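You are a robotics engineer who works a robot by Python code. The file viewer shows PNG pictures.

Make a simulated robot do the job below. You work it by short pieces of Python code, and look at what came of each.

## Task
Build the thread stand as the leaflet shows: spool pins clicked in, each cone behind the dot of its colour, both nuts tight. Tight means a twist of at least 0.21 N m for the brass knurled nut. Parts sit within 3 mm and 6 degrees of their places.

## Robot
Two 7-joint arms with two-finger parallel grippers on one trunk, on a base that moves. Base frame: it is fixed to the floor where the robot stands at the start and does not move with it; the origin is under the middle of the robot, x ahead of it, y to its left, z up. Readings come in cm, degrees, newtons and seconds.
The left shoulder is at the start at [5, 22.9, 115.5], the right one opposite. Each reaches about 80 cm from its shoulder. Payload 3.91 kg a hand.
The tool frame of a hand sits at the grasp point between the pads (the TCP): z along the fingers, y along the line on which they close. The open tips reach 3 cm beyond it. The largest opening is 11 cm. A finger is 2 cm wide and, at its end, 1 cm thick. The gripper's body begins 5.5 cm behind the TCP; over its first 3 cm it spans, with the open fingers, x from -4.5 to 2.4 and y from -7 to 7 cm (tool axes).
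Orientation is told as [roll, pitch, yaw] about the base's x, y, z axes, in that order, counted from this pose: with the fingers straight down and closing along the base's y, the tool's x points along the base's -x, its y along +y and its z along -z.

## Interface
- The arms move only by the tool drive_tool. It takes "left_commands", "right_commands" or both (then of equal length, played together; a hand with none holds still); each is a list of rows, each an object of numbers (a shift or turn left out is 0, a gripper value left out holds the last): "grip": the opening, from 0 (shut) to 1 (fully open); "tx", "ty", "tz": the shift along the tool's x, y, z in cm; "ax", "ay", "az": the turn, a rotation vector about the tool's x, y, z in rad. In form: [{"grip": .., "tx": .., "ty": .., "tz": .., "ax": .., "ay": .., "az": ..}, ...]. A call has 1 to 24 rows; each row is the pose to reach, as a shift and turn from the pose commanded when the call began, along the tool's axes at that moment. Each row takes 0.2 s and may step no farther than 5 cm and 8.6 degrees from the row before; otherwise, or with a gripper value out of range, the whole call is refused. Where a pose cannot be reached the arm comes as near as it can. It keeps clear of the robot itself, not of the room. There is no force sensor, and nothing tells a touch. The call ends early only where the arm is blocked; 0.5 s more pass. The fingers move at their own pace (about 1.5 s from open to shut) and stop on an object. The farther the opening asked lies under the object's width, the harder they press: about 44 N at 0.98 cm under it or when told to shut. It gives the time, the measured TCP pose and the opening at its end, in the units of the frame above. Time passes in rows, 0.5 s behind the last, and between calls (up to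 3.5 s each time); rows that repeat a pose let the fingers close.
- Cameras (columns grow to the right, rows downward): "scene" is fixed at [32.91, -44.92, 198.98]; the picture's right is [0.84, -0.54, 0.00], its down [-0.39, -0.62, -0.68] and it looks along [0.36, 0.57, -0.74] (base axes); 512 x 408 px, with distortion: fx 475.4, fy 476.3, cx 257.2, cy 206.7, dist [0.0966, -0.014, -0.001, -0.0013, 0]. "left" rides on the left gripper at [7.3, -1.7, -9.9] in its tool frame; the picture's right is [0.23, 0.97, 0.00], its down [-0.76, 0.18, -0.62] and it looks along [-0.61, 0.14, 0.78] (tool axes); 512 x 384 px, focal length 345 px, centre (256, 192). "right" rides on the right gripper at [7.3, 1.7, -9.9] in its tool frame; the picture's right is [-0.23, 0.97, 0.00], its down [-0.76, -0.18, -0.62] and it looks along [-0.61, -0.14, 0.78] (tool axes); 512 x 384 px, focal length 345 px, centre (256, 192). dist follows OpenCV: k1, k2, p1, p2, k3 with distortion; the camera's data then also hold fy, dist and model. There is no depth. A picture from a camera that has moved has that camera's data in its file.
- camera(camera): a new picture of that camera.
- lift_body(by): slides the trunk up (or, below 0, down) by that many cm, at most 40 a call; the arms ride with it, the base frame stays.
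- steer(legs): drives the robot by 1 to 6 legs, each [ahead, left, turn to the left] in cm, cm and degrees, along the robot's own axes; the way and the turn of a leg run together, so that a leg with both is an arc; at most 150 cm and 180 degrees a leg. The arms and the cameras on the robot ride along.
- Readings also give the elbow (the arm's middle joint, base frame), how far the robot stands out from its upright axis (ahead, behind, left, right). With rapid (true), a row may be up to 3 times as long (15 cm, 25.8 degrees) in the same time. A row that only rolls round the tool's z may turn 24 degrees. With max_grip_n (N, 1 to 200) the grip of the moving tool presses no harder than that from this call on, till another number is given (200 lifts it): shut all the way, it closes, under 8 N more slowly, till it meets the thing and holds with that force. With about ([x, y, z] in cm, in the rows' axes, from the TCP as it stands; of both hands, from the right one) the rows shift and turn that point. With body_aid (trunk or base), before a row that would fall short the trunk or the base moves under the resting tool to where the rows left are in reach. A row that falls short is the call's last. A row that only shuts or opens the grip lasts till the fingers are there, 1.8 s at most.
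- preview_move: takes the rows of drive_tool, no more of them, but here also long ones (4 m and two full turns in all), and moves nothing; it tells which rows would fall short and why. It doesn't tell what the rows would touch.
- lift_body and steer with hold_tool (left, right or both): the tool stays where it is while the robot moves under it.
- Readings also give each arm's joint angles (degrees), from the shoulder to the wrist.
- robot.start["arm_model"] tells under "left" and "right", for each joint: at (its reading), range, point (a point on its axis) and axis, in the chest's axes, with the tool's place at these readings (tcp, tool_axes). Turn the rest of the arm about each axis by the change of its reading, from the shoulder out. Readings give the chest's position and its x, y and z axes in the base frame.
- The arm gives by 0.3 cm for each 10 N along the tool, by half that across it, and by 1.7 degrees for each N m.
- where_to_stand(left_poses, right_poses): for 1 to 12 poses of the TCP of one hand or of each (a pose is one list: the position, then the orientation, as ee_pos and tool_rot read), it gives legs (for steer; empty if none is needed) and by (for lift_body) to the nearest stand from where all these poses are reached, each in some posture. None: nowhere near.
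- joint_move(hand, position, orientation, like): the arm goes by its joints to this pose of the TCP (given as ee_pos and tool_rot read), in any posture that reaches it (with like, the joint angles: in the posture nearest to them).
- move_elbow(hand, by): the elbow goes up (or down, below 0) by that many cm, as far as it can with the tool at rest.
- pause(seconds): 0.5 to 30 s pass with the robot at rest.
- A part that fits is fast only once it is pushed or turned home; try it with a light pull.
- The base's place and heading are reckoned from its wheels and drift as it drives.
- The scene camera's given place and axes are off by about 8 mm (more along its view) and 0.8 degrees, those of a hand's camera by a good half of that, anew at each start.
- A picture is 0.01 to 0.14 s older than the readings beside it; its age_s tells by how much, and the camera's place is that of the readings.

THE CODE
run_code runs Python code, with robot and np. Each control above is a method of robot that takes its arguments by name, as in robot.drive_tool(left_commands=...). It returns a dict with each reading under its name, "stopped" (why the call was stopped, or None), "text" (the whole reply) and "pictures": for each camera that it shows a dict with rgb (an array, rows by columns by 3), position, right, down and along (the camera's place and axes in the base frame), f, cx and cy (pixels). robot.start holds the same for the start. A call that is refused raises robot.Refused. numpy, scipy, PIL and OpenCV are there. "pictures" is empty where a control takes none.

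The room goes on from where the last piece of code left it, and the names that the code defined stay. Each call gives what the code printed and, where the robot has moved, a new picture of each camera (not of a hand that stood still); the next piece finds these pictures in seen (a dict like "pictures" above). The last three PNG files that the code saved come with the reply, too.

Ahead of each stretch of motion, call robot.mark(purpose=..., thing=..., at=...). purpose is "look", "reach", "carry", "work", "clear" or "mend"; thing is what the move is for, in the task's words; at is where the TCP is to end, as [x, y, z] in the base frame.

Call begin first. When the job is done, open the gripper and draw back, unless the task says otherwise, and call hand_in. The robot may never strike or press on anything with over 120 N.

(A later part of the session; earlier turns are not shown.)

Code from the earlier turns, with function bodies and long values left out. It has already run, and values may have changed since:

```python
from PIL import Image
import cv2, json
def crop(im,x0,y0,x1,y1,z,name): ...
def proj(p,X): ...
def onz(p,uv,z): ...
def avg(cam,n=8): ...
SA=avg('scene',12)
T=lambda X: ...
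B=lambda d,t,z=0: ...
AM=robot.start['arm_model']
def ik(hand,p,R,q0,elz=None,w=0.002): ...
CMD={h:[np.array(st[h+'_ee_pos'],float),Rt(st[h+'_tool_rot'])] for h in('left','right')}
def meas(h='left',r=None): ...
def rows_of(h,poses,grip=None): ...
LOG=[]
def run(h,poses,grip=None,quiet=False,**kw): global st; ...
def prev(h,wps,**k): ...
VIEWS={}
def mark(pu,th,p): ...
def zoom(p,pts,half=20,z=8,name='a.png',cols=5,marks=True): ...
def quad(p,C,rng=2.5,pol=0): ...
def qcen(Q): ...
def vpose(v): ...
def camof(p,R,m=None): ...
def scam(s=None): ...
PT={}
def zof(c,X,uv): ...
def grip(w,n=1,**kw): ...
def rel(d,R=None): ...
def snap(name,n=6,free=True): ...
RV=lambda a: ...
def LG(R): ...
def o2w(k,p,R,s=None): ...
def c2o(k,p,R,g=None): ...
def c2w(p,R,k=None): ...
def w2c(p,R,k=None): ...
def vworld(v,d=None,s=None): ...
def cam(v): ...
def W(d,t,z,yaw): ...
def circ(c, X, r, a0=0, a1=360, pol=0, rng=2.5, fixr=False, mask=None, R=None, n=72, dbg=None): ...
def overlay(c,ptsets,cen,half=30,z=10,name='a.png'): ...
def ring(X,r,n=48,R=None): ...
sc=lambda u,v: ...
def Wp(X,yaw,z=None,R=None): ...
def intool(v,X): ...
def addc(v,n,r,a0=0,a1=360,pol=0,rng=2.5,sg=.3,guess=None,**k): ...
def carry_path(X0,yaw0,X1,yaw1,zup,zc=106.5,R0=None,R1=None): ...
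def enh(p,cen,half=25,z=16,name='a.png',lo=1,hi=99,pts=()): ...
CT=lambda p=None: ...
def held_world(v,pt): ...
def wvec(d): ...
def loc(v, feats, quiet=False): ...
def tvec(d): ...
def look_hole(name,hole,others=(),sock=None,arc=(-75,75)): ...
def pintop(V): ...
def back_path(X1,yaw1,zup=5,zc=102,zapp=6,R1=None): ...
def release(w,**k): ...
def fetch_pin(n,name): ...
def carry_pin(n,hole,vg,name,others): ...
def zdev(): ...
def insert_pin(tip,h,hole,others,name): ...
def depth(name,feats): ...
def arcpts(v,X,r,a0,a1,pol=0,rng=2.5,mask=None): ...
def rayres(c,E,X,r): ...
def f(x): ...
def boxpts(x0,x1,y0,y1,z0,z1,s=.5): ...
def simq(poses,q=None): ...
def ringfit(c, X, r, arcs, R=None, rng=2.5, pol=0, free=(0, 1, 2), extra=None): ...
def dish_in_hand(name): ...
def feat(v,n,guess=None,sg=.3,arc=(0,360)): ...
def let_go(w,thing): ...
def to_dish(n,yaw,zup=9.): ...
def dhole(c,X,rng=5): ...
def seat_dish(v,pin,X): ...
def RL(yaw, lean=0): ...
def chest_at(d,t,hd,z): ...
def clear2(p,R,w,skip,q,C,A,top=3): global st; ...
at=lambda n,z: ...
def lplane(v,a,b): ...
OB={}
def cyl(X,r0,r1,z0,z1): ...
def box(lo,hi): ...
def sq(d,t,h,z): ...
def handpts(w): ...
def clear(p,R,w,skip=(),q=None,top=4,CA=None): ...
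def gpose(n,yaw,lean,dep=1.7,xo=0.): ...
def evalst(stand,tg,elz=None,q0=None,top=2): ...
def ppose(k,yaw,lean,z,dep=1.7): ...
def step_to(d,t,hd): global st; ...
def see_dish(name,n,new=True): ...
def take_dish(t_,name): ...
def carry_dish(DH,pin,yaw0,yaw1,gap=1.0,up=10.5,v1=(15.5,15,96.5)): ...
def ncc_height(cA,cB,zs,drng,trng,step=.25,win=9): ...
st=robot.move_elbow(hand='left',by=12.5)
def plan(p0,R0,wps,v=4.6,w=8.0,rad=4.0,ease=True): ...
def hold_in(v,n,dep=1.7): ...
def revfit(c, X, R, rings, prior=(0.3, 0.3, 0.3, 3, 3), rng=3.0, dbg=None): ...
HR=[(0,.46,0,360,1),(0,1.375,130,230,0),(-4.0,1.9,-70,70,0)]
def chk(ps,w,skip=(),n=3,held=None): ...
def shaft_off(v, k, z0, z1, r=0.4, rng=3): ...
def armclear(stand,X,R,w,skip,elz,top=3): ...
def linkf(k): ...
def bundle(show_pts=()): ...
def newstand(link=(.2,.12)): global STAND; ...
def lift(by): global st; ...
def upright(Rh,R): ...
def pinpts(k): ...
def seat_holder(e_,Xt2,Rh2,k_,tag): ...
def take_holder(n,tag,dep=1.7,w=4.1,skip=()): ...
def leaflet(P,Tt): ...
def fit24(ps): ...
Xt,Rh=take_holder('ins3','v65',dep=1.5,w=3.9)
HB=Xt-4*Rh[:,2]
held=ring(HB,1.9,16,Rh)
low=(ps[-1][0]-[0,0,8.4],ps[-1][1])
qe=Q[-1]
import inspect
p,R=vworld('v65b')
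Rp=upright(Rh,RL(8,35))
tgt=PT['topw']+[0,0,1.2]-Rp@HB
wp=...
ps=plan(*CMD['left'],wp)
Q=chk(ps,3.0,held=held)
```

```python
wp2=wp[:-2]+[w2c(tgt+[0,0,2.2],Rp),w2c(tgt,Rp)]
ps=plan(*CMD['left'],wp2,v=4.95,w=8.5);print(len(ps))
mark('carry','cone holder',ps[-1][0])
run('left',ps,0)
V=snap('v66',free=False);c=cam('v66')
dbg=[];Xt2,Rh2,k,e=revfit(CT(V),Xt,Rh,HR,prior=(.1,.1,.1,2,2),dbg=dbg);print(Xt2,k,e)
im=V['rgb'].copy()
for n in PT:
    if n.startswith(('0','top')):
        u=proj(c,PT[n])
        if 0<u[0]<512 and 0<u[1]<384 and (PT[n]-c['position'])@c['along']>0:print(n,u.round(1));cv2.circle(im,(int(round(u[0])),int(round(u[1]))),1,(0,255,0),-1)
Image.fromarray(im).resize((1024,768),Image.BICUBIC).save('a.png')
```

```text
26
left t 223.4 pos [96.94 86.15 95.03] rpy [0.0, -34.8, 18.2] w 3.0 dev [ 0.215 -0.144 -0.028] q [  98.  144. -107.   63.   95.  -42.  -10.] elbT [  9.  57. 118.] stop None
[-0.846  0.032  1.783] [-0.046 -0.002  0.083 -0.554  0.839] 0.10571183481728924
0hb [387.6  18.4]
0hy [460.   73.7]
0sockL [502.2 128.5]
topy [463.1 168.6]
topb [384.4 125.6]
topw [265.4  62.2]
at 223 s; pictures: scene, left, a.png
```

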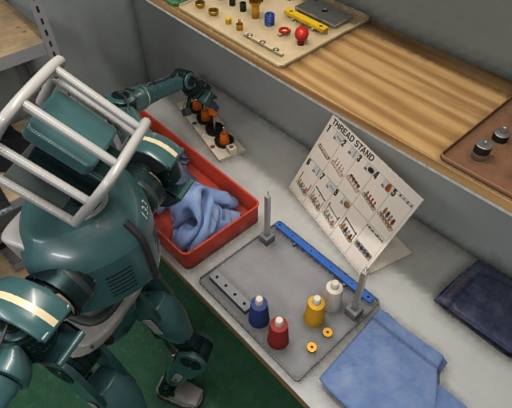

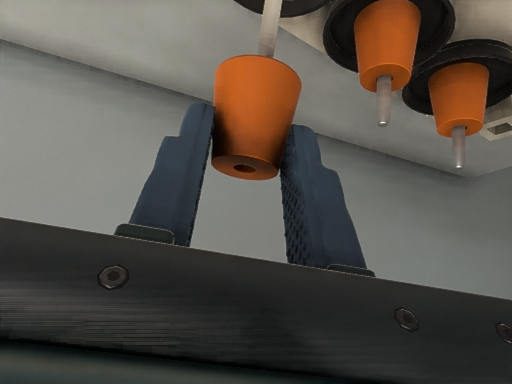

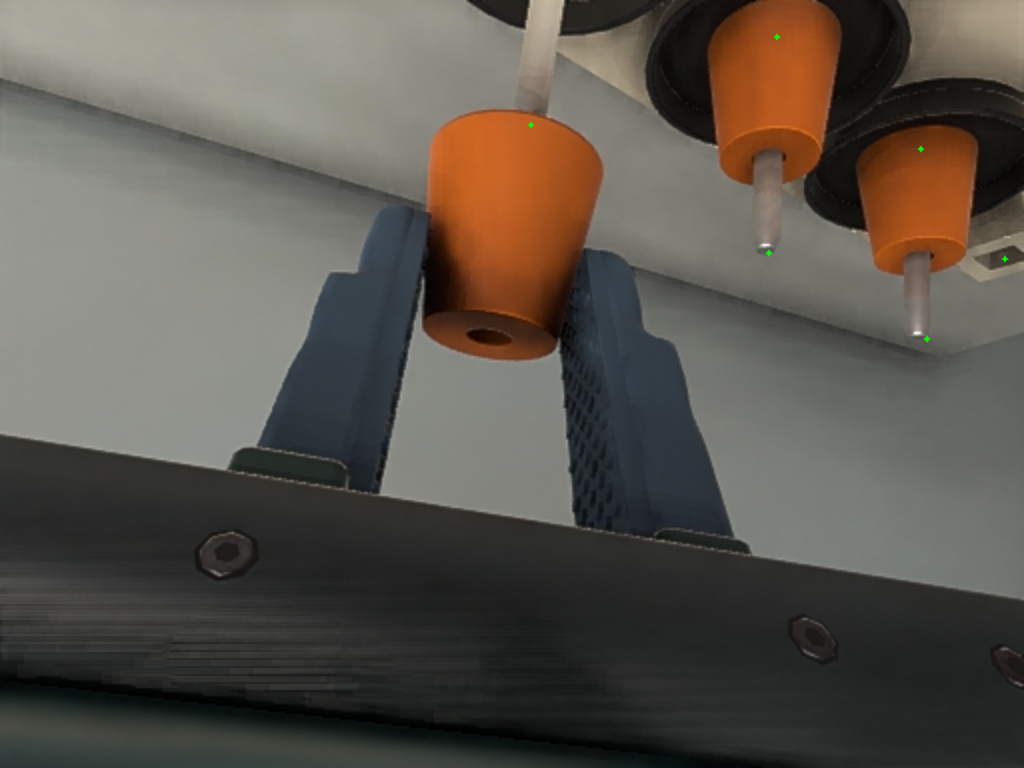

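```python
v='v66';c=cam(v)
for n,g in(('topb',(382.3,123.8)),('topy',(458.8,166.5))):
    X,r,e,m=circ(c,onz(c,g,PT[n][2]),.23,pol=0,rng=3);print(n,proj(c,X),r,e,m,X-PT[n]);globals()['uv_'+n]=proj(c,X)
for k_,z0,z1 in(('0hw',85,87.5),('0hb',86.7,88.3),('0hy',86.7,88.3)):print(k_,shaft_off(v,k_,z0,z1,rng=6))
zoom(V,[uv_topb,uv_topy,(500,128)],half=16,z=10)
```

```text
topb [383.023 123.58 ] 0.0018769734518415437 0.049344551048064136 67 [-0.102 -0.223  0.   ]
topy [458.73  167.698] 0.0032037792187976154 0.05205527321248603 69 [ 0.111 -0.297  0.   ]
0hw (np.float64(-0.05364953841196971), np.float64(0.4010397833346681), array([-0.425,  0.905, -0.   ]))
0hb (np.float64(-0.060086570912499554), np.float64(0.38183081204737224), array([-0.743,  0.669, -0.   ]))
0hy (np.float64(-0.08368715090508402), np.float64(0.20413356077103886), array([-0.863,  0.505, -0.   ]))
at 223 s; pictures: a.png
```

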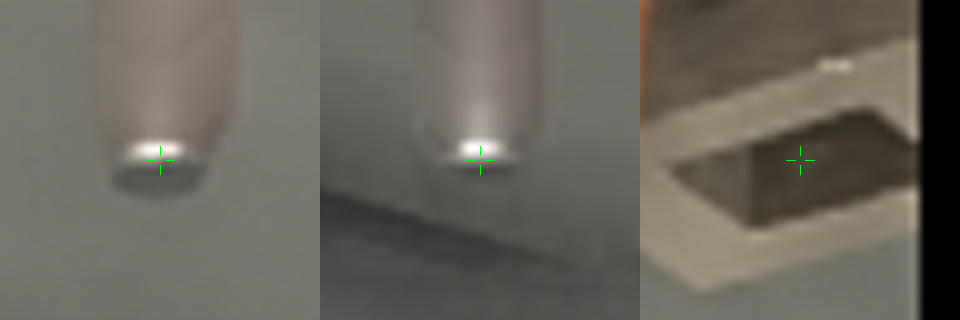

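```python
p,R=loc('v66',[('topb',np.array([382.7,125.5])),('0sockL',np.array([501.0,128.7]))])
p0,R0=vworld('v66')
print('loc',PT['topw']-(p+R@(Xt2-4*Rh2[:,2])),'reading',PT['topw']-(p0+R0@(Xt2-4*Rh2[:,2])),'axis',R0@Rh2[:,2],zdev())
```

```text
loc [47.676 67.631 95.036] vs reading [-0.048  0.078 -0.011] vs cmd [ 0.054 -0.067 -0.044] res [-0.    0.12  0.   -0.17]
loc [-0.063  0.051 -1.114] reading [-0.111  0.129 -1.125] axis [0.018 0.002 1.   ] -0.04243095494848603
at 223 s; pictures: none, as the robot has not moved
```

```python
ok=seat_holder(np.array([-.08,.07,-1.12]),Xt2,Rh2,'w','v67');print(ok)
```

```text
entry -0.13243146923524307 -0.04243095494848603 [ 0.003  0.001 -0.003 -0.017 -0.072] 0.11082752234220997
left t 226.1 pos [96.69 86.27 86.96] rpy [0.1, -35.0, 18.2] w 3.0 dev [ 0.045 -0.094  0.242] q [ 112.  143. -115.   53.   94.  -37.  -18.] elbT [ 11.  55. 113.] stop None
seat 0.22756702186683242
holder bottom z 0.46572291506170416 [-0.038  0.017 -0.005 -1.394  1.021]
True
at 226 s; pictures: scene, left
```

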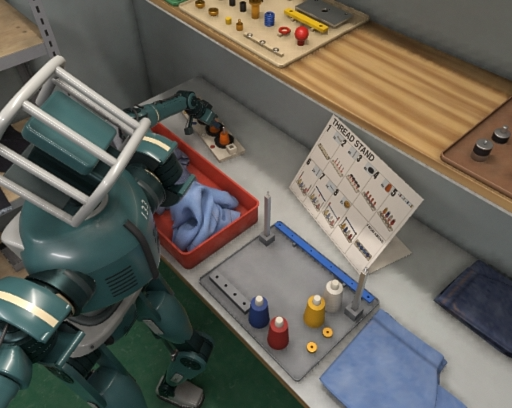

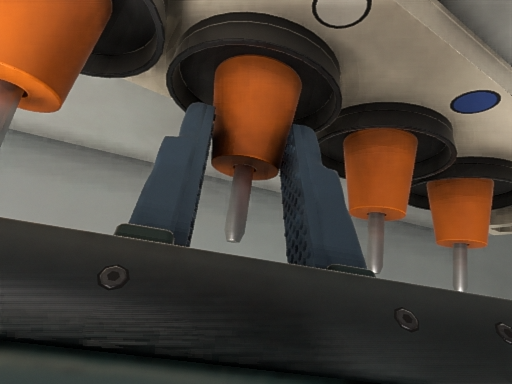

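```python
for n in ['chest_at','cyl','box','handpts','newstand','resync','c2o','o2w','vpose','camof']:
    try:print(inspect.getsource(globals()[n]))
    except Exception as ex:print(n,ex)
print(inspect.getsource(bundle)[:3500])
print(st['chest position'],st['robot x, y, heading'],AM['left']['range'])
cv=[]
for v in VIEWS:
    try:c=cam(v)
    except Exception as ex:continue
    for n in('blue','Rt','Yt','Wt'):
        u=proj(c,PT[n]);dd=(PT[n]-c['position'])
        if 15<u[0]<497 and 15<u[1]<230 and dd@c['along']>0:cv.append((round(np.linalg.norm(dd),1),v,n,u.round(0)))
for a in sorted(cv,key=lambda a:a[0])[:30]:print(a)
```

```text
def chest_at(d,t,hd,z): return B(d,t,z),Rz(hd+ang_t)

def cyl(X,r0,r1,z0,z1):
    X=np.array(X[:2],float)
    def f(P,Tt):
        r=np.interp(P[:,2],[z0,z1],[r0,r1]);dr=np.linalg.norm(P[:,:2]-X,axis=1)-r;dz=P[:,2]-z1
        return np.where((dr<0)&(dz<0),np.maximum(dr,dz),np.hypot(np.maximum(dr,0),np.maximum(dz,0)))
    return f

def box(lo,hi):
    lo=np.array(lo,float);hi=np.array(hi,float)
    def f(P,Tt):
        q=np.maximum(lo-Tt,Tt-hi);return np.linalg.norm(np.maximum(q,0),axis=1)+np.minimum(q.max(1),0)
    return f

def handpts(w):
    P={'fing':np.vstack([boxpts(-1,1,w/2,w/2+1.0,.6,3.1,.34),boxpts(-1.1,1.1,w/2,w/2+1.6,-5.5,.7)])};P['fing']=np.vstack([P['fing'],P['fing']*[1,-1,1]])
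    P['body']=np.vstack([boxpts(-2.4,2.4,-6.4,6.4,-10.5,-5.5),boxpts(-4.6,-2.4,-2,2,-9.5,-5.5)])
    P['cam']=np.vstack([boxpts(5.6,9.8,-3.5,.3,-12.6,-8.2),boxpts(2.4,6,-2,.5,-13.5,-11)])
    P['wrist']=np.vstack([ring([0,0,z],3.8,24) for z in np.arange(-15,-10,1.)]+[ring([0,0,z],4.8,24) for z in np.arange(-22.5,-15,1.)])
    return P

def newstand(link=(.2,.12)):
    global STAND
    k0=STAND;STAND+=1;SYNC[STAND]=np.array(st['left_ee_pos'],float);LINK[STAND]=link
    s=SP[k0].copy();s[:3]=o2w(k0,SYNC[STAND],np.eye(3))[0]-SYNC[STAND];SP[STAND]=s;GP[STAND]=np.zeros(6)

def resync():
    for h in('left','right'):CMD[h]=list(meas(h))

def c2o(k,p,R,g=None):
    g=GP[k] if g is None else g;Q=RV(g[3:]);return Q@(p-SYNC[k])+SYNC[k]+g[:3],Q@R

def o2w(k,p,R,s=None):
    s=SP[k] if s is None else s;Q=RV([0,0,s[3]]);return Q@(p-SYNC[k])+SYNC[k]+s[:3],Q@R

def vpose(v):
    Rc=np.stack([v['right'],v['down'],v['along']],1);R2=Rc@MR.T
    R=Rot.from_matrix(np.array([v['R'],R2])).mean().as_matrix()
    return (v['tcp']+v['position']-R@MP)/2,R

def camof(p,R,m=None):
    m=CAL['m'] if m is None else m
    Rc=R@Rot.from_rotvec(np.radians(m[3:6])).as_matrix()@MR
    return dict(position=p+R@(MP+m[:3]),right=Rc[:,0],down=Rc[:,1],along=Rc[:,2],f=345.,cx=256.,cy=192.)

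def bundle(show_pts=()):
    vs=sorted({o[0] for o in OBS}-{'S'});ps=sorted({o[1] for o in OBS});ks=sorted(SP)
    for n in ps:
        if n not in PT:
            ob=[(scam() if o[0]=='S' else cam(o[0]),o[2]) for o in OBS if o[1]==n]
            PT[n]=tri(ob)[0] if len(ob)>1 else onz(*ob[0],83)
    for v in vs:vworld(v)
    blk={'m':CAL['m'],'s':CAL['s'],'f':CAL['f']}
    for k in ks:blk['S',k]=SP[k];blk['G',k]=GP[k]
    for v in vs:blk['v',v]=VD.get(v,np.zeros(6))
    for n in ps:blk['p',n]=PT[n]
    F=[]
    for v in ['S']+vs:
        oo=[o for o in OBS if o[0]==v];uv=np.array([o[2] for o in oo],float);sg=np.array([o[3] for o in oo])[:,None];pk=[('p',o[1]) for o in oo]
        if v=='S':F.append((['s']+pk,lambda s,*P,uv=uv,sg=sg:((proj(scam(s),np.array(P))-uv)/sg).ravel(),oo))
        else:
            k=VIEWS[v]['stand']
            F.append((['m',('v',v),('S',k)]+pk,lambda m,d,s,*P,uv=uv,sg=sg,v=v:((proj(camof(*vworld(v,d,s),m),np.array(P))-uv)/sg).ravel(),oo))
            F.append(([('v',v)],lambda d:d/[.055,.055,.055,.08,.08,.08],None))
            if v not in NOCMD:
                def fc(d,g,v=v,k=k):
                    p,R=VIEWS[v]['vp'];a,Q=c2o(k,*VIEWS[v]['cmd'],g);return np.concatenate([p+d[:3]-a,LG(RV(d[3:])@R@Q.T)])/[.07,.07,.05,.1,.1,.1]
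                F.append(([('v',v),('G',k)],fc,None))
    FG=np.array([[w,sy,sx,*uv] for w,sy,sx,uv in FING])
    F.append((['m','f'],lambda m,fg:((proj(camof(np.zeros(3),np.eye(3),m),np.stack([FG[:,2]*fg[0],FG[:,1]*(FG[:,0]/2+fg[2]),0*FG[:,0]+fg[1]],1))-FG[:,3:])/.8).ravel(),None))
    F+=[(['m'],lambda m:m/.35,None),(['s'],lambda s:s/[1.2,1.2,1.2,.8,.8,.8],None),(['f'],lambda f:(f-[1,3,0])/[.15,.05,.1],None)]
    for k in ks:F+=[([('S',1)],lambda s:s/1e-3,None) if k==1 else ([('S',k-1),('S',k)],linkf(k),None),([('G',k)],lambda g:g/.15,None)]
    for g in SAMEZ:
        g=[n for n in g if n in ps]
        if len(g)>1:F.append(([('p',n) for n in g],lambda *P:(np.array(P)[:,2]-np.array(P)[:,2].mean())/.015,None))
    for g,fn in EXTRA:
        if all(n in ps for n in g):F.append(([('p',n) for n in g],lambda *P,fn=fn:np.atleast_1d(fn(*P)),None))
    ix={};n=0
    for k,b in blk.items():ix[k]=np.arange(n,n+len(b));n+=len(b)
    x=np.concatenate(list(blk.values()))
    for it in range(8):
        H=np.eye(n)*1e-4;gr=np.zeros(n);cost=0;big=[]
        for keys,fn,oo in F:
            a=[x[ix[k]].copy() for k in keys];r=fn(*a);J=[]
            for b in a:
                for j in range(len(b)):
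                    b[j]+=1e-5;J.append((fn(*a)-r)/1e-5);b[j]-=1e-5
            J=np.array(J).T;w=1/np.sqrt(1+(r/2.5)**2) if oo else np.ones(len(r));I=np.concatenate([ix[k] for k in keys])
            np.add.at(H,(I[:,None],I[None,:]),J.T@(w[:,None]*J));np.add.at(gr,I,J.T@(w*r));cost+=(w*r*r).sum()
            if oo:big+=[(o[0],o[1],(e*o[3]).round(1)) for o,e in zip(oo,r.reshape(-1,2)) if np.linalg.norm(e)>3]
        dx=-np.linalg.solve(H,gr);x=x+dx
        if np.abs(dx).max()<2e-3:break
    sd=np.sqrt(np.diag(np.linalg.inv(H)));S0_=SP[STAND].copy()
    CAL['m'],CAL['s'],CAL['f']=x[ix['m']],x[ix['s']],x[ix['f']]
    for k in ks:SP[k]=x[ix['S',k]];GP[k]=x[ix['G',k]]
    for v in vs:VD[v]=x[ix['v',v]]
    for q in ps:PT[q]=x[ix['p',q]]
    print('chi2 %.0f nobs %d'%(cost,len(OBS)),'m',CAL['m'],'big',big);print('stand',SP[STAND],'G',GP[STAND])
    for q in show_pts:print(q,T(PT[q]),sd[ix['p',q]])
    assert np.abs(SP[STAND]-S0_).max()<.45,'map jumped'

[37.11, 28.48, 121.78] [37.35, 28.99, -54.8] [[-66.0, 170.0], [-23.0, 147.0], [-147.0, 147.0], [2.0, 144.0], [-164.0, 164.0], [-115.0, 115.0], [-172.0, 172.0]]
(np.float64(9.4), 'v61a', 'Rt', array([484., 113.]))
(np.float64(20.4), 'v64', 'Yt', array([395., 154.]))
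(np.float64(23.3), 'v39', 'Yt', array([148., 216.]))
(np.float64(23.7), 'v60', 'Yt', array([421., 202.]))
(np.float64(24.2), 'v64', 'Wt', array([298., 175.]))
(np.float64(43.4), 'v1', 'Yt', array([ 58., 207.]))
at 226 s; pictures: none, as the robot has not moved
```

```python
Image.fromarray(np.vstack([np.hstack([VIEWS[a]['rgb'],VIEWS[b]['rgb']]) for a,b in(('v61a','v64'),('v39','v60'))])).save('a.png')
crop(VIEWS['v64']['rgb'],230,20,470,220,4,'b.png')
print([ (v,T(vworld(v)[0]).round(1)) for v in VIEWS][:25])
```

```text
[('v1', array([ 16.5,  14.7, 109.9])), ('v2', array([45.1, 54.1, 97. ])), ('v3', array([46.2, 54.5, 85.5])), ('v4', array([46.1, 54.5, 85.2])), ('v5', array([ 44.1,  55.1, 103. ])), ('v6', array([ 49.9,  61.8, 103. ])), ('v7', array([ 6.2, 15.1, 97. ])), ('v8', array([ 6.5, 14.9, 89. ])), ('v9', array([ 6.5, 14.9, 89.1])), ('v10', array([52.8, 83.5, 92.9])), ('v11', array([52.8, 83.4, 90.2])), ('v12', array([52.8, 83.5, 90.3])), ('v13', array([52.8, 83.5, 90. ])), ('v14', array([52.7, 83.6, 89. ])), ('v15', array([52.7, 83.6, 89. ])), ('v16', array([52.8, 83.6, 89. ])), ('v17', array([ 6.3, 10.9, 88.9])), ('v18', array([50.9, 75.7, 90.7])), ('v19a', array([50.9, 75.8, 88.9])), ('v19b', array([50.9, 75.7, 88.9])), ('v20', array([ 6.4,  6.9, 88.9])), ('v21', array([49.2, 68. , 90.7])), ('v22a', array([49.1, 68. , 88.8])), ('v22b', array([49.2, 67.9, 89. ])), ('v23', array([ 6.5,  2.9, 89. ]))]
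at 226 s; pictures: a.png, b.png
```

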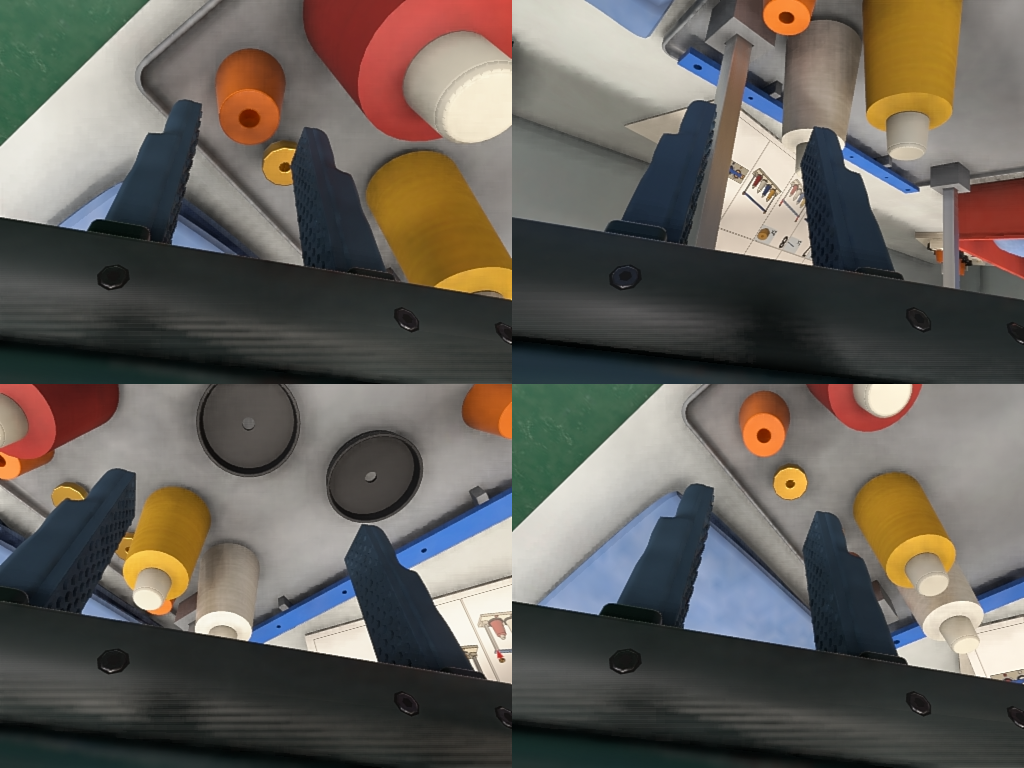

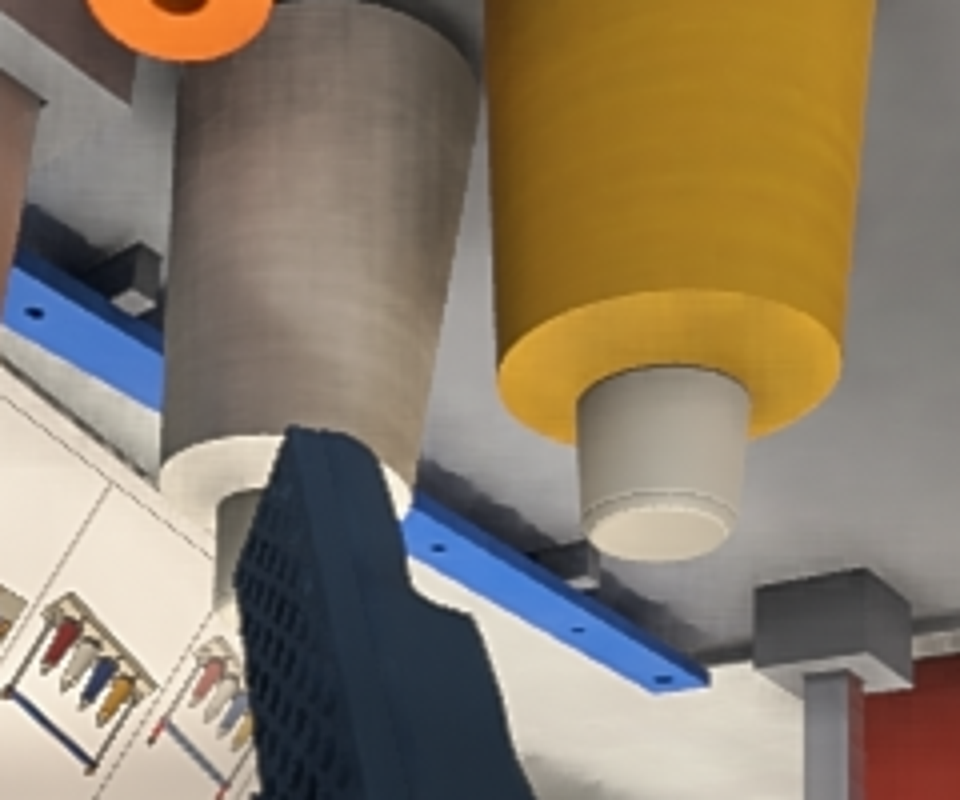

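```python
c=cam('v64');X=PT['Yt'].copy();print(T(X))
for nm,z,r,a0,a1 in(('sh',89.15,2.25,-100,100),('tube base',89.15,1.15,-70,70),('top',91.5,.85,0,360)):
    X_,r_,e,m=circ(c,[X[0],X[1],z],r,a0,a1,rng=4);print(nm,T(X_),r_,e,m)
for v in('v39','v60'):
    c=cam(v)
    for nm,z,r,a0,a1 in(('sh',89.15,2.25,-100,100),('bottom',80.35,3.0,-60,60),('tube base',89.15,1.15,-70,70),('top',91.5,.85,0,360)):
        X_,r_,e,m=circ(c,[X[0],X[1],z],r,a0,a1,rng=4);print(v,nm,T(X_),round(r_,3),round(e,2),m)
CN={'y':('Yt','yellow'),'b':('blue','blue'),'w':('Wt','white'),'r':('Rt','red')}
zc=121.7
def best(stand,X,lean,yaws,w,skip):
    out=[]
    for yaw in yaws:
        R=RL(yaw,lean);cl,q,e=armclear(stand,X,R,w,skip,116,1)
        out.append((yaw,e,cl[0],q))
    return out
for bt in (34,38):
    S_=(-21.3,bt,-65,zc);print('base t',bt)
    for k,(n,ob) in CN.items():
        for yaw in(-80,-60,-40,-20):
            R=RL(yaw,20);X=at(n,89.6)-R@[0,0,3.]
            cl,q,e=armclear(S_,X,R,4.,[ob],116,1);print(' pick',k,yaw,e,cl[0],q)
```

```text
[ 17.991 -12.965  91.527]
sh [ 17.999 -12.978  89.15 ] 2.241506626909375 0.11332829838257438 72
tube base [ 16.178 -15.294  89.15 ] -1.297928665038417 0.22528374647522456 47
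top [ 18.012 -12.931  91.5  ] 0.8962863764332619 0.20164639293765005 72
v39 sh [ 18.003 -12.963  89.15 ] 2.253 0.09 72
v39 bottom [ 18.162 -13.296  80.35 ] 2.984 0.05 70
v39 tube base [ 18.17 -13.29  89.15] 1.173 0.07 72
v39 top [ 17.992 -12.986  91.5  ] 0.91 0.11 69
v60 sh [ 18.011 -12.972  89.15 ] 2.254 0.06 72
v60 bottom [ 18.404 -12.962  80.35 ] 2.998 0.08 66
v60 tube base [ 18.357 -12.961  89.15 ] 1.161 0.09 72
v60 top [ 18.012 -12.956  91.5  ] 0.885 0.13 72
base t 34
 pick y -80 0.0 (1.8, 'fing', 'white') [ 77.  34. -92.  82.  68. -64.  38.]
 pick y -60 0.0 (1.9, 'fing', 'white') [ 78.  31. -92.  82.  63. -70.  62.]
 pick y -40 0.0 (2.5, 'fing', 'white') [ 78.  26. -93.  78.  61. -76.  82.]
 pick y -20 0.0 (3.5, 'fing', 'white') [ 79.  21. -94.  72.  63. -82. 100.]
 pick b -80 0.0 (4.6, 'fing', 'red') [ 77.  38. -97. 114.  56. -72.  68.]
 pick b -60 0.0 (3.7, 'fing', 'red') [ 78.  33. -98. 113.  54. -80.  90.]
 pick b -40 0.0 (2.9, 'fing', 'red') [ 78.  28. -98. 109.  57. -87. 110.]
 pick b -20 0.0 (2.7, 'fing', 'red') [ 79.  24. -98. 103.  61. -92. 128.]
 pick w -80 0.0 (1.7, 'fing', 'yellow') [ 77.  37. -90.  74.  74. -61.  25.]
 pick w -60 0.0 (1.8, 'fing', 'yellow') [ 77.  35. -90.  74.  67. -66.  50.]
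 pick w -40 0.0 (2.4, 'fing', 'yellow') [ 78.  31. -91.  71.  63. -73.  71.]
 pick w -20 0.0 (3.0, 'fing', 'postR') [  82.   25.  -99.   65. -112.   76.  -89.]
 pick r -80 0.0 (4.3, 'fing', 'blue') [ 78.  27. -96.  95.  61. -69.  60.]
 pick r -60 0.0 (3.4, 'fing', 'blue') [ 79.  22. -96.  93.  59. -76.  81.]
 pick r -40 0.0 (2.7, 'fing', 'blue') [ 79.  18. -96.  89.  60. -83. 100.]
 pick r -20 0.0 (2.6, 'fing', 'blue') [ 80.  13. -97.  82.  63. -89. 117.]
base t 38
 pick y -80 0.0 (1.8, 'fing', 'white') [ 78.  27. -92.  70.  72. -63.  33.]
 pick y -60 0.0 (1.9, 'fing', 'white') [ 79.  24. -92.  69.  66. -68.  56.]
 pick y -40 0.0 (2.5, 'fing', 'white') [ 79.  19. -93.  65.  63. -74.  76.]
 pick y -20 0.0 (3.5, 'fing', 'white') [ 80.  13. -94.  57.  64. -80.  93.]
 pick b -80 0.0 (4.6, 'fing', 'red') [ 78.  33. -96. 105.  58. -71.  63.]
 pick b -60 0.0 (3.7, 'fing', 'red') [ 78.  28. -97. 103.  57. -78.  85.]
 pick b -40 0.0 (2.9, 'fing', 'red') [ 79.  23. -97.  99.  58. -85. 105.]
 pick b -20 0.0 (2.7, 'fing', 'red') [ 79.  19. -97.  93.  62. -90. 122.]
 pick w -80 0.0 (1.7, 'fing', 'yellow') [ 78.  29. -90.  60.  77. -60.  19.]
 pick w -60 0.0 (1.8, 'fing', 'yellow') [ 78.  27. -91.  61.  70. -65.  44.]
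 pick w -40 0.0 (2.4, 'fing', 'yellow') [ 79.  22. -91.  57.  66. -70.  65.]
 pick w -20 0.0 (3.0, 'fing', 'postR') [  84.   15. -103.   49. -105.   72.  -96.]
 pick r -80 0.0 (4.3, 'fing', 'blue') [ 79.  21. -95.  84.  64. -68.  54.]
 pick r -60 0.0 (3.4, 'fing', 'blue') [ 79.  17. -95.  82.  61. -74.  76.]
 pick r -40 0.0 (2.7, 'fing', 'blue') [ 79.  12. -96.  77.  61. -81.  94.]
 pick r -20 0.0 (2.6, 'fing', 'blue') [ 80.   7. -96.  69.  64. -86. 111.]
at 226 s; pictures: none, as the robot has not moved
```

```python
for bt in (34,38):
    S_=(-21.3,bt,-65,zc);print('base t',bt)
    for k in 'ybwr':
        for yaw in(-13,7,27,47):
            o=[]
            for z in(91.2,100.2):
                R=RL(yaw,20);X=at('0h'+k,z)-R@[0,0,3.]
                cl,q,e=armclear(S_,X,R,4.,[],116,1);o+=[e,cl[0],q]
            print(' place',k,yaw,*o)
```

```text
base t 34
 place y -13 2.8 (2.5, 'fing', 'piny') [ -59.   69. -145.    8.  -45.  -71.  -67.] 2.2 (7.2, 'fore', 'strip') [ 93. 115. -85.   8.  98. -76. -57.]
 place y 7 1.2 (2.5, 'fing', 'piny') [ -56.   71. -145.    8.  -52.  -67.  -45.] 0.5 (7.2, 'fore', 'strip') [ 94. 114. -82.   8.  90. -73. -35.]
 place y 27 0.2 (2.5, 'fing', 'piny') [ 116.  114. -103.    8.   83.  -62.  -13.] 0.0 (7.9, 'wrist', 'shelf') [111. 117. -61.  24.  45. -78.  -8.]
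 place y 47 0.0 (2.5, 'fing', 'piny') [ 106.  110. -145.   12.  -57.   58. -167.] 0.0 (7.5, 'fore', 'strip') [  97.  118.  -86.   26. -107.   73. -159.]
 place b -13 0.0 (2.5, 'fing', 'pinb') [ -33.   93. -114.   45.  -95.  -65.  -85.] 0.0 (5.2, 'upper', 'strip') [ -64.   98. -106.   50.  -79.  -82.  -83.]
 place b 7 0.0 (2.5, 'fing', 'pinb') [ 105.  134. -103.   55.   85.  -63.   -6.] 0.0 (3.6, 'upper', 'strip') [ -64.  104. -102.   59.  -84.  -73.  -66.]
 place b 27 0.0 (2.5, 'fing', 'pinb') [ 100.  132. -106.   59.  -99.   60. -157.] 0.0 (7.9, 'fore', 'strip') [ 102.  134.  -87.   63. -110.   78. -159.]
 place b 47 0.0 (2.4, 'upper', 'shelf') [  17.  109. -117.   59.    6.   30. -170.] 0.0 (7.9, 'wrist', 'shelf') [108. 131. -86.  63.  58. -85.  41.]
 place w -13 0.0 (2.5, 'fing', 'pinw') [-64. 110. -82.  73. -87. -62. -96.] 0.0 (1.0, 'upper', 'strip') [-64. 116. -97.  76. -84. -77. -92.]
 place w 7 0.0 (2.5, 'fing', 'pinw') [ 100.  139. -105.   78. -101.   60. -166.] 0.0 (0.2, 'upper', 'strip') [-64. 120. -95.  81. -86. -68. -73.]
 place w 27 0.0 (2.5, 'fing', 'pinw') [ 100.  137. -106.   80. -109.   64. -139.] 0.0 (7.7, 'fore', 'strip') [ 102.  138.  -89.   83. -112.   81. -143.]
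 place w 47 0.0 (-0.3, 'fore', 'shelf') [ -10.  117.  -92.   79.   15.   20. -170.] 0.0 (7.9, 'wrist', 'shelf') [106. 134. -90.  82.  60. -89.  58.]
 place r -13 0.0 (0.1, 'upper', 'strip') [ -64.  123.  -77.   90.  -83.  -58. -102.] 0.0 (-0.8, 'upper', 'strip') [-64. 130. -92.  93. -85. -72. -95.]
 place r 7 0.0 (2.5, 'fing', 'pinr') [ 100.  140. -107.   94. -109.   63. -148.] 0.0 (7.4, 'fore', 'strip') [ 102.  140.  -91.   97. -108.   80. -151.]
 place r 27 0.0 (0.2, 'fore', 'shelf') [  -1.  124.  -89.   95.   -8.    9. -170.] 0.0 (7.5, 'fore', 'strip') [ 102.  138.  -92.   98. -114.   85. -128.]
 place r 47 0.0 (-1.5, 'fore', 'shelf') [ -26.  125.  -77.   94.   23.   13. -170.] 0.0 (7.7, 'wrist', 'strip') [106. 134. -93.  97.  61. -94.  72.]
base t 38
 place y -13 0.4 (2.5, 'fing', 'piny') [116. 115. -97.   8.  89. -70. -57.] 0.0 (7.9, 'fore', 'strip') [109. 116. -57.  19.  55. -84. -50.]
 place y 7 0.0 (2.5, 'fing', 'piny') [ -19.   84. -145.   31.  -83.  -65.  -57.] 0.0 (7.9, 'wrist', 'shelf') [111. 124. -74.  38.  62. -81. -19.]
 place y 27 0.0 (2.5, 'fing', 'piny') [ 108.  126. -104.   40.   80.  -62.    9.] 0.0 (7.8, 'fore', 'strip') [  99.  127.  -86.   45. -105.   74. -170.]
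 place y 47 0.0 (2.5, 'fing', 'piny') [  45.  104. -142.   40.    3.   41. -170.] 0.0 (7.9, 'wrist', 'shelf') [ 102.  124.  -85.   45. -116.   79. -147.]
 place b -13 0.0 (2.5, 'fing', 'pinb') [-64. 101. -83.  58. -91. -64. -89.] 0.0 (2.9, 'upper', 'strip') [ -64.  107. -101.   62.  -83.  -79.  -86.]
 place b 7 0.0 (2.5, 'fing', 'pinb') [ 104.  136. -104.   65.   81.  -62.    4.] 0.0 (7.9, 'wrist', 'shelf') [106. 136. -86.  69.  72. -80.   3.]
 place b 27 0.0 (2.5, 'fing', 'pinb') [ 100.  134. -106.   68. -104.   62. -148.] 0.0 (7.9, 'fore', 'strip') [ 102.  135.  -88.   72. -111.   80. -151.]
 place b 47 0.0 (0.5, 'upper', 'shelf') [  -2.  112. -101.   68.   12.   26. -170.] 0.0 (7.9, 'wrist', 'shelf') [107. 131. -88.  71.  59. -87.  49.]
 place w -13 0.0 (1.3, 'upper', 'strip') [-64. 116. -79.  80. -86. -60. -97.] 0.0 (-0.2, 'upper', 'strip') [-64. 123. -94.  83. -86. -74. -92.]
 place w 7 0.0 (2.5, 'fing', 'pinw') [ 100.  138. -106.   85. -105.   61. -157.] 0.0 (7.7, 'fore', 'strip') [ 102.  139.  -90.   88. -106.   79. -160.]
 place w 27 0.0 (2.5, 'fing', 'pinw') [ 101.  136. -107.   86. -112.   66. -131.] 0.0 (7.7, 'fore', 'strip') [ 102.  137.  -91.   89. -113.   83. -136.]
 place w 47 0.0 (-1.2, 'fore', 'shelf') [ -22.  120.  -83.   85.   20.   17. -170.] 0.0 (7.9, 'wrist', 'shelf') [106. 133. -92.  88.  60. -91.  64.]
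 place r -13 0.0 (2.5, 'fing', 'pinr') [ 100.  139. -107.   96. -103.   61. -168.] 0.0 (-0.9, 'upper', 'shelf') [-64. 137. -89.  99. -85. -69. -94.]
 place r 7 0.0 (2.5, 'fing', 'pinr') [ 101.  137. -108.   99. -112.   65. -141.] 0.0 (7.4, 'fore', 'strip') [ 102.  138.  -92.  102. -109.   81. -144.]
 place r 27 0.0 (-0.6, 'fore', 'shelf') [ -12.  126.  -79.   99.   -1.    6. -170.] 0.1 (-2.1, 'fore', 'shelf') [  -7.  139.  -82.  102.   -2.   17. -170.]
 place r 47 0.0 (2.5, 'fing', 'pinr') [ 105.  130. -111.   97.   59.  -80.   84.] 0.0 (7.7, 'wrist', 'strip') [107. 130. -95. 100.  61. -96.  78.]
at 226 s; pictures: none, as the robot has not moved
```

```python
Xy=np.array([*B(18.005,-12.97,0)[:2],0])
for v in('v39','v60','v64'):
    c=cam(v)
    for nm,z,r,a0,a1 in(('sh',89.15,2.25,-100,100),('bottom',81.2,2.9,-60,60),('tube base',89.45,1.15,-70,70),('top',91.5,.9,0,360)):
        if v=='v64' and nm=='bottom':continue
        X_,r_,e,m=circ(c,Xy+[0,0,z],r,a0,a1,rng=3);z2=zof(c,Xy+[0,0,z],proj(c,X_));sc=(c['position'][2]-z2)/(c['position'][2]-z)
        print(v,nm,T(X_),'z',round(z2,2),'r',round(r_*sc,3),round(e,2),m)
enh(VIEWS['v61a'],(440,80),half=70,z=6)
```

```text
v39 sh [ 18.003 -12.963  89.15 ] z 89.14 r 2.254 0.09 72
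v39 bottom [ 17.924 -12.819  81.2  ] z 80.93 r 2.92 0.04 70
v39 tube base [ 18.047 -13.042  89.45 ] z 89.54 r 1.148 0.07 72
v39 top [ 17.992 -12.986  91.5  ] z 91.51 r 0.91 0.11 69
v60 sh [ 18.011 -12.972  89.15 ] z 89.16 r 2.253 0.06 72
v60 bottom [ 17.853 -12.959  81.2  ] z 80.96 r 2.929 0.08 67
v60 tube base [ 18.072 -12.959  89.45 ] z 89.52 r 1.137 0.09 72
v60 top [ 18.012 -12.956  91.5  ] z 91.51 r 0.884 0.13 72
v64 sh [ 17.999 -12.978  89.15 ] z 89.14 r 2.243 0.11 72
v64 tube base [ 18.166 -12.764  89.45 ] z 89.6 r 1.144 0.25 72
v64 top [ 18.012 -12.931  91.5  ] z 91.52 r 0.895 0.2 72
at 226 s; pictures: a.png
```

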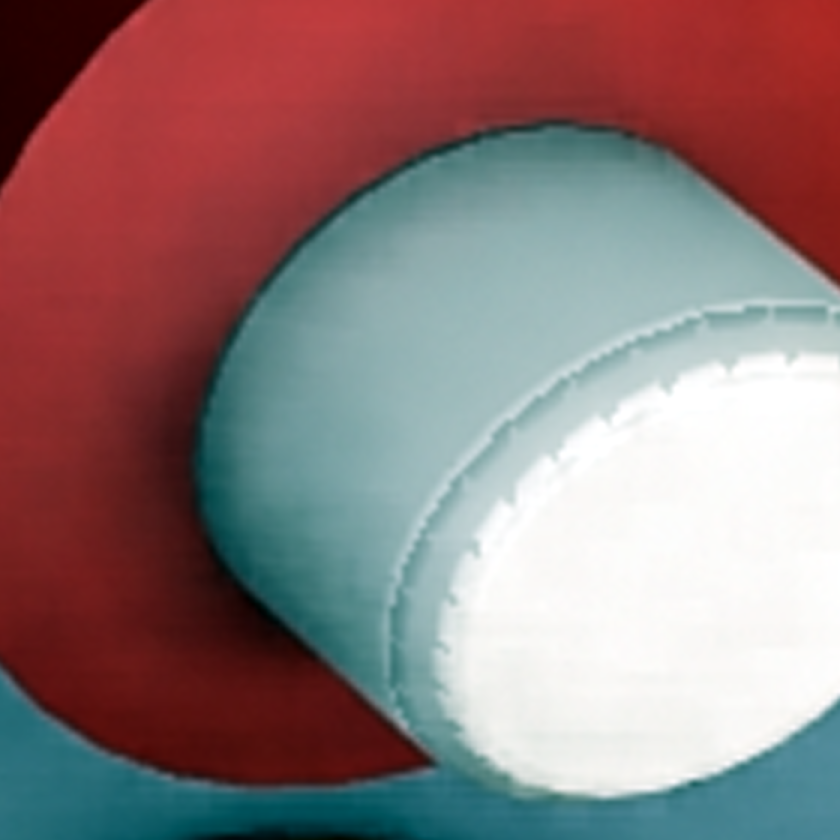

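```python
CR=[(0,2.25,-62,62,0),(2.36,.9,0,360,0),(.38,1.14,-60,60,0)]
def conepose(n,yaw,lean=20):
    R=RL(yaw,lean);return at(n,87.6)-R@[0,0,1.8],R
OB['hw']=cyl(PT['0hw'],1.9,1.38,81.9,85.9)
p,R=c2w(*CMD['left']);G,Rg=conepose('Yt',-30)
hov=G-Rg@[0,0,1.2]+[0,0,2.3]
wp=[w2c(p-R@[0,0,3]+[0,0,4.5],R),w2c(B(43,52,100),RL(5,25)),w2c(B(38,30,102),RL(0,15)),w2c(B(35,6,102),RL(-15,12)),w2c(hov+B(-1,2,7)-B(0,0),Rg),w2c(hov,Rg)]
ps=plan(*CMD['left'],wp,v=4.9);Q=chk(ps[2:],6.6,n=5);chk(ps[:3],4.6);prev('left',wp,v=4.9);print(T(hov),T(G))
print(clear(G,Rg,6.6,['yellow','floor'],Q[-1]))
print(np.array(Q)[::3].round(0))
```

```text
22 rows; end q [  51.   40.  -63.  109.   42. -100.   91.] maxj4 126 min room [((-1.0, 'upper', 'postL'), 21), ((-0.8, 'upper', 'postL'), 20), ((-0.3, 'upper', 'postL'), 19), ((0.7, 'upper', 'postL'), 18), ((2.3, 'upper', 'postL'), 17)]
3 rows; end q [  80.  145. -115.   78.  106.  -30.   -0.] maxj4 78 min room [((1.1, 'fing', 'hw'), 0), ((2.5, 'fing', 'pinw'), 1), ((3.4, 'fing', 'pinr'), 2)]
24 rows
every row is in reach
[ 17.103 -12.452  92.719] [ 17.458 -12.657  89.291]
[(-1.0, 'upper', 'postL'), (-0.3, 'fore', 'postL'), (2.1, 'cam', 'red_t'), (2.3, 'fing', 'white')]
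[[  80.  145. -115.   78.  106.  -30.   -0.]
 [  57.  145. -103.  104.   98.  -31.   29.]
 [  45.  140.  -86.  121.   90.  -40.   55.]
 [  39.  125.  -64.  126.   87.  -55.   73.]
 [  39.   94.  -43.  119.   78.  -82.   79.]
 [  49.   65.  -47.  122.   62. -102.   89.]
 [  55.   42.  -59.  116.   48. -107.   93.]
 [  51.   40.  -63.  109.   42. -100.   91.]]
at 226 s; pictures: scene
```

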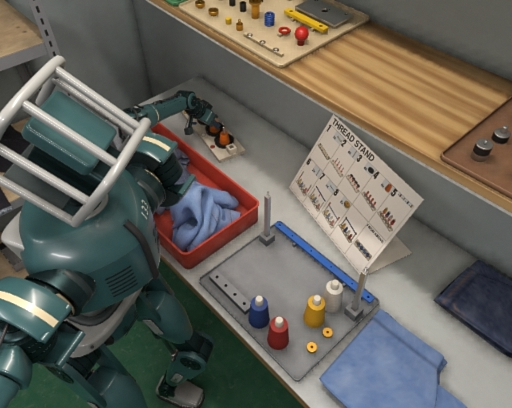

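```python
for r in LOG[-42:]:
    print(r['time_s'],T(np.array(r['left_ee_pos'])).round(0),'elb',T(np.array(r['left_elbow'])).round(0),np.round(r['left_joint angles']),round(r['chest position'][2],1))
```

```text
139.1 [49. 68. 85.] elb [ 20.  72. 111.] [ 103.  122. -113.   66.   89.  -76.  -92.] 115.3
139.7 [49. 68. 85.] elb [ 20.  72. 111.] [ 103.  122. -114.   66.   89.  -76.  -92.] 115.3
144.7 [25.  2. 95.] elb [ 28.  32. 114.] [ 88.  39. -89.  74.  88. -89.  49.] 115.1
146.4 [25.  2. 95.] elb [ 24.  29. 127.] [ 117.   27. -144.   74.  129.  -62.   40.] 115.2
147.8 [25.  2. 86.] elb [ 26.  29. 119.] [ 100.   31. -130.   70.  112.  -62.   45.] 115.3
148.8 [25.  2. 84.] elb [ 26.  28. 116.] [  94.   32. -124.   68.  107.  -62.   46.] 115.4
150.0 [25.  2. 84.] elb [ 26.  28. 116.] [  94.   32. -124.   68.  107.  -62.   46.] 115.4
154.7 [48. 60. 93.] elb [ 20.  72. 113.] [ 98. 122. -97.  85.  86. -89. -75.] 115.1
156.7 [47. 60. 85.] elb [ 21.  71. 111.] [ 103.  121. -114.   81.   85.  -76.  -76.] 115.4
157.2 [47. 60. 85.] elb [ 21.  71. 111.] [ 103.  121. -114.   81.   85.  -76.  -76.] 115.4
161.9 [21. 16. 89.] elb [ 32.  42. 113.] [  85.   58. -101.  121.   64.  -87.  119.] 115.2
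163.2 [22. 16. 86.] elb [ 32.  42. 112.] [  83.   58. -105.  117.   60.  -82.  119.] 115.2
164.2 [22. 16. 86.] elb [ 32.  42. 112.] [  83.   58. -105.  117.   60.  -82.  119.] 115.2
168.9 [52. 83. 95.] elb [ 17.  74. 111.] [103. 129. -88.  56.  70. -78.  22.] 115.2
170.1 [52. 83. 93.] elb [ 18.  73. 110.] [106. 128. -92.  55.  70. -76.  22.] 115.2
171.6 [52. 83. 87.] elb [ 18.  73. 108.] [ 113.  128. -102.   51.   69.  -68.   21.] 115.3
172.3 [52. 83. 87.] elb [ 18.  73. 108.] [ 113.  128. -102.   50.   69.  -69.   21.] 115.3
173.6 [52. 83. 93.] elb [ 18.  73. 114.] [ 114.  128. -102.   50.   69.  -69.   21.] 121.2
178.8 [26.  8. 88.] elb [ 24.  26. 119.] [  86.   25. -118.   65.   88.  -90.  158.] 121.3
180.4 [25. 10. 85.] elb [ 25.  27. 117.] [  84.   27. -121.   71.   87.  -87.  163.] 121.3
181.6 [25. 10. 85.] elb [ 25.  27. 117.] [  84.   27. -121.   71.   87.  -87.  163.] 121.3
186.6 [50. 75. 95.] elb [ 10.  76. 113.] [ 107.  144. -103.   85.   68.  -55.   15.] 121.1
187.8 [49. 76. 93.] elb [  9.  76. 113.] [ 109.  145. -106.   84.   67.  -52.   15.] 121.1
189.3 [49. 76. 87.] elb [ 11.  76. 114.] [ 106.  140. -120.   77.   70.  -38.   18.] 121.4
189.8 [49. 75. 86.] elb [ 11.  76. 114.] [ 107.  140. -120.   77.   71.  -38.   18.] 121.3
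194.6 [ 6.  3. 98.] elb [ 25.  27. 117.] [ 82.  27. -87.  94.  83. -90.  81.] 121.3
196.5 [  6. -17.  98.] elb [ 24.   7. 118.] [ 82.  27. -87.  94.  82. -90.  81.] 121.4
198.0 [  6. -17.  89.] elb [ 23.   7. 113.] [ 73.  26. -91.  89.  74. -82.  80.] 121.4
199.0 [  6. -18.  86.] elb [ 23.   6. 112.] [ 71.  24. -93.  86.  73. -78.  79.] 121.4
200.1 [  6. -18.  86.] elb [ 23.   6. 112.] [ 71.  24. -93.  86.  73. -78.  79.] 121.4
205.3 [47. 60. 95.] elb [ 19.  52. 121.] [  90.  124. -108.   48.  102.  -78.  -25.] 121.5
206.5 [47. 60. 93.] elb [ 20.  52. 120.] [  94.  123. -112.   47.  102.  -75.  -26.] 121.5
208.0 [47. 60. 87.] elb [ 21.  50. 116.] [ 108.  120. -126.   39.  100.  -71.  -29.] 121.4
208.8 [48. 60. 87.] elb [ 21.  50. 116.] [ 109.  120. -126.   37.  101.  -71.  -30.] 121.5
213.7 [ 18. -23.  96.] elb [ 17.   1. 117.] [  83.   10.  -97.   56.   67. -106.  140.] 121.6
215.2 [ 19. -21.  88.] elb [ 17.   1. 113.] [ 74.   9. -98.  51.  62. -99. 141.] 121.6
216.3 [ 21. -20.  85.] elb [ 17.   1. 112.] [  73.   11. -101.   50.   63.  -95.  140.] 121.4
217.3 [ 21. -20.  85.] elb [ 17.   1. 112.] [  73.   11. -101.   50.   63.  -95.  140.] 121.4
222.6 [48. 67. 97.] elb [  9.  57. 119.] [  95.  145. -104.   66.   95.  -43.   -8.] 121.8
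223.4 [48. 67. 95.] elb [  9.  57. 118.] [  98.  144. -107.   63.   95.  -42.  -10.] 121.8
224.6 [48. 68. 93.] elb [ 10.  56. 116.] [ 102.  144. -109.   61.   95.  -41.  -12.] 121.8
226.1 [48. 68. 87.] elb [ 11.  55. 113.] [ 112.  143. -115.   53.   94.  -37.  -18.] 121.8
at 226 s; pictures: none, as the robot has not moved
```

```python
def simq(poses,q=None,elz=115):
    q=np.array(st['left_joint angles'],float) if q is None else q;C=np.array(st['chest position']);A=np.array(st['chest axes']).T;Q=[]
    for p,R in poses:
        q,e=ik('left',A.T@(p-C),A.T@R,q,elz=elz-C[2],w=.03);q,e=ik('left',A.T@(p-C),A.T@R,q,w=.003);Q.append(q)
    return Q
Q=chk(ps[2:],6.6,n=3);q=simq([w2c(G,Rg)]*3,Q[-1],111)[-1];cl=clear(G,Rg,6.6,['yellow','floor'],q);print(cl,q.round(0))
assert cl[0][0]>1.2
let_go(4.6,'cone holder')
mark('reach','yellow cone',ps[-1][0])
run('left',ps,[4.6]*4+[6.6]*(len(ps)-4))
V=snap('v68');c=cam('v68');dbg=[]
X,Rc_,k,e=revfit(c,at('Yt',89.15),np.eye(3),CR,prior=(.3,.3,.1,.2,.2),rng=4,dbg=dbg);print(T(X),k,e)
overlay(c,dbg,(256,110),half=110,z=4)
```

```text
22 rows; end q [ 75.  44. -92. 109.  56. -86. 103.] maxj4 126 min room [((1.1, 'fing', 'yellow'), 21), ((1.4, 'fing', 'yellow'), 20), ((2.0, 'fing', 'yellow_t'), 19)]
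[(2.1, 'cam', 'red_t'), (2.3, 'fing', 'white'), (3.3, 'cam', 'blue_t'), (3.7, 'fing', 'white_t')] [ 69.  43. -91. 105.  51. -83. 102.]
left t 232.0 pos [81.1   1.84 92.63] rpy [0.1, -19.9, -19.8] w 6.6 dev [ 0.125 -0.139 -0.008] q [ 54.  41. -66. 108.  44. -98.  93.] elbT [ 27.  16. 108.] stop None
[ 18.005 -13.018  89.093] [ 0.023 -0.05  -0.057 -0.318  0.019] 0.15884970587146166
at 232 s; pictures: scene, left, a.png
```

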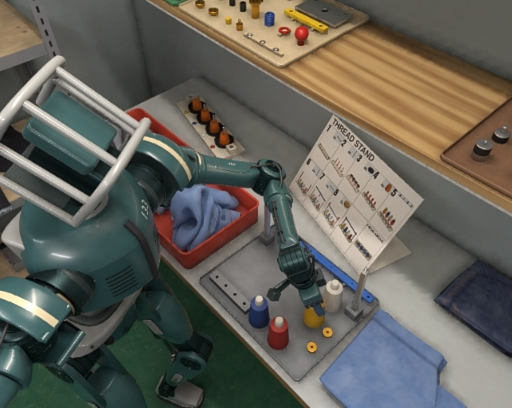

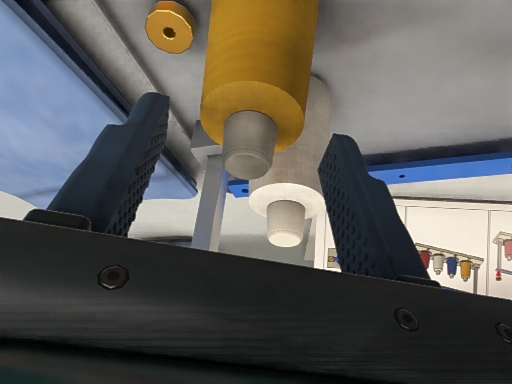

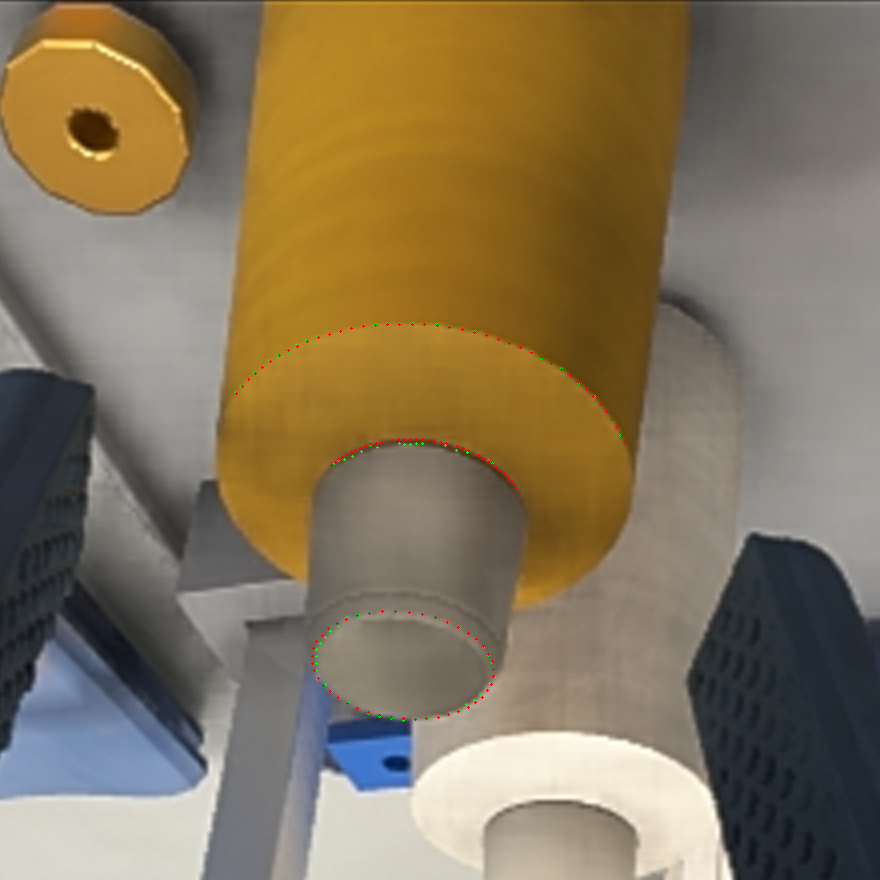

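```python
r=robot.camera(camera='scene');print(r['text'][:1500])
S1=avg('scene',8)
def side(x0,y0,x1,y1,z,ims,name='a.png'):
    Image.fromarray(np.hstack([np.asarray(Image.fromarray(i[y0:y1,x0:x1]).resize(((x1-x0)*z,(y1-y0)*z),Image.BICUBIC)) for i in ims])).save(name)
side(235,150,305,260,7,[SA['rgb'] if isinstance(SA,dict) else SA,S1['rgb']])
print(clear(*c2w(*meas()),6.6,['floor','yellow'],np.array(st['left_joint angles'])))
```

```text
taken
[(-0.0, 'upper', 'postL'), (0.7, 'fore', 'postL'), (2.9, 'fing', 'white'), (4.0, 'fing', 'white_t')]
at 232 s; pictures: a.png
```

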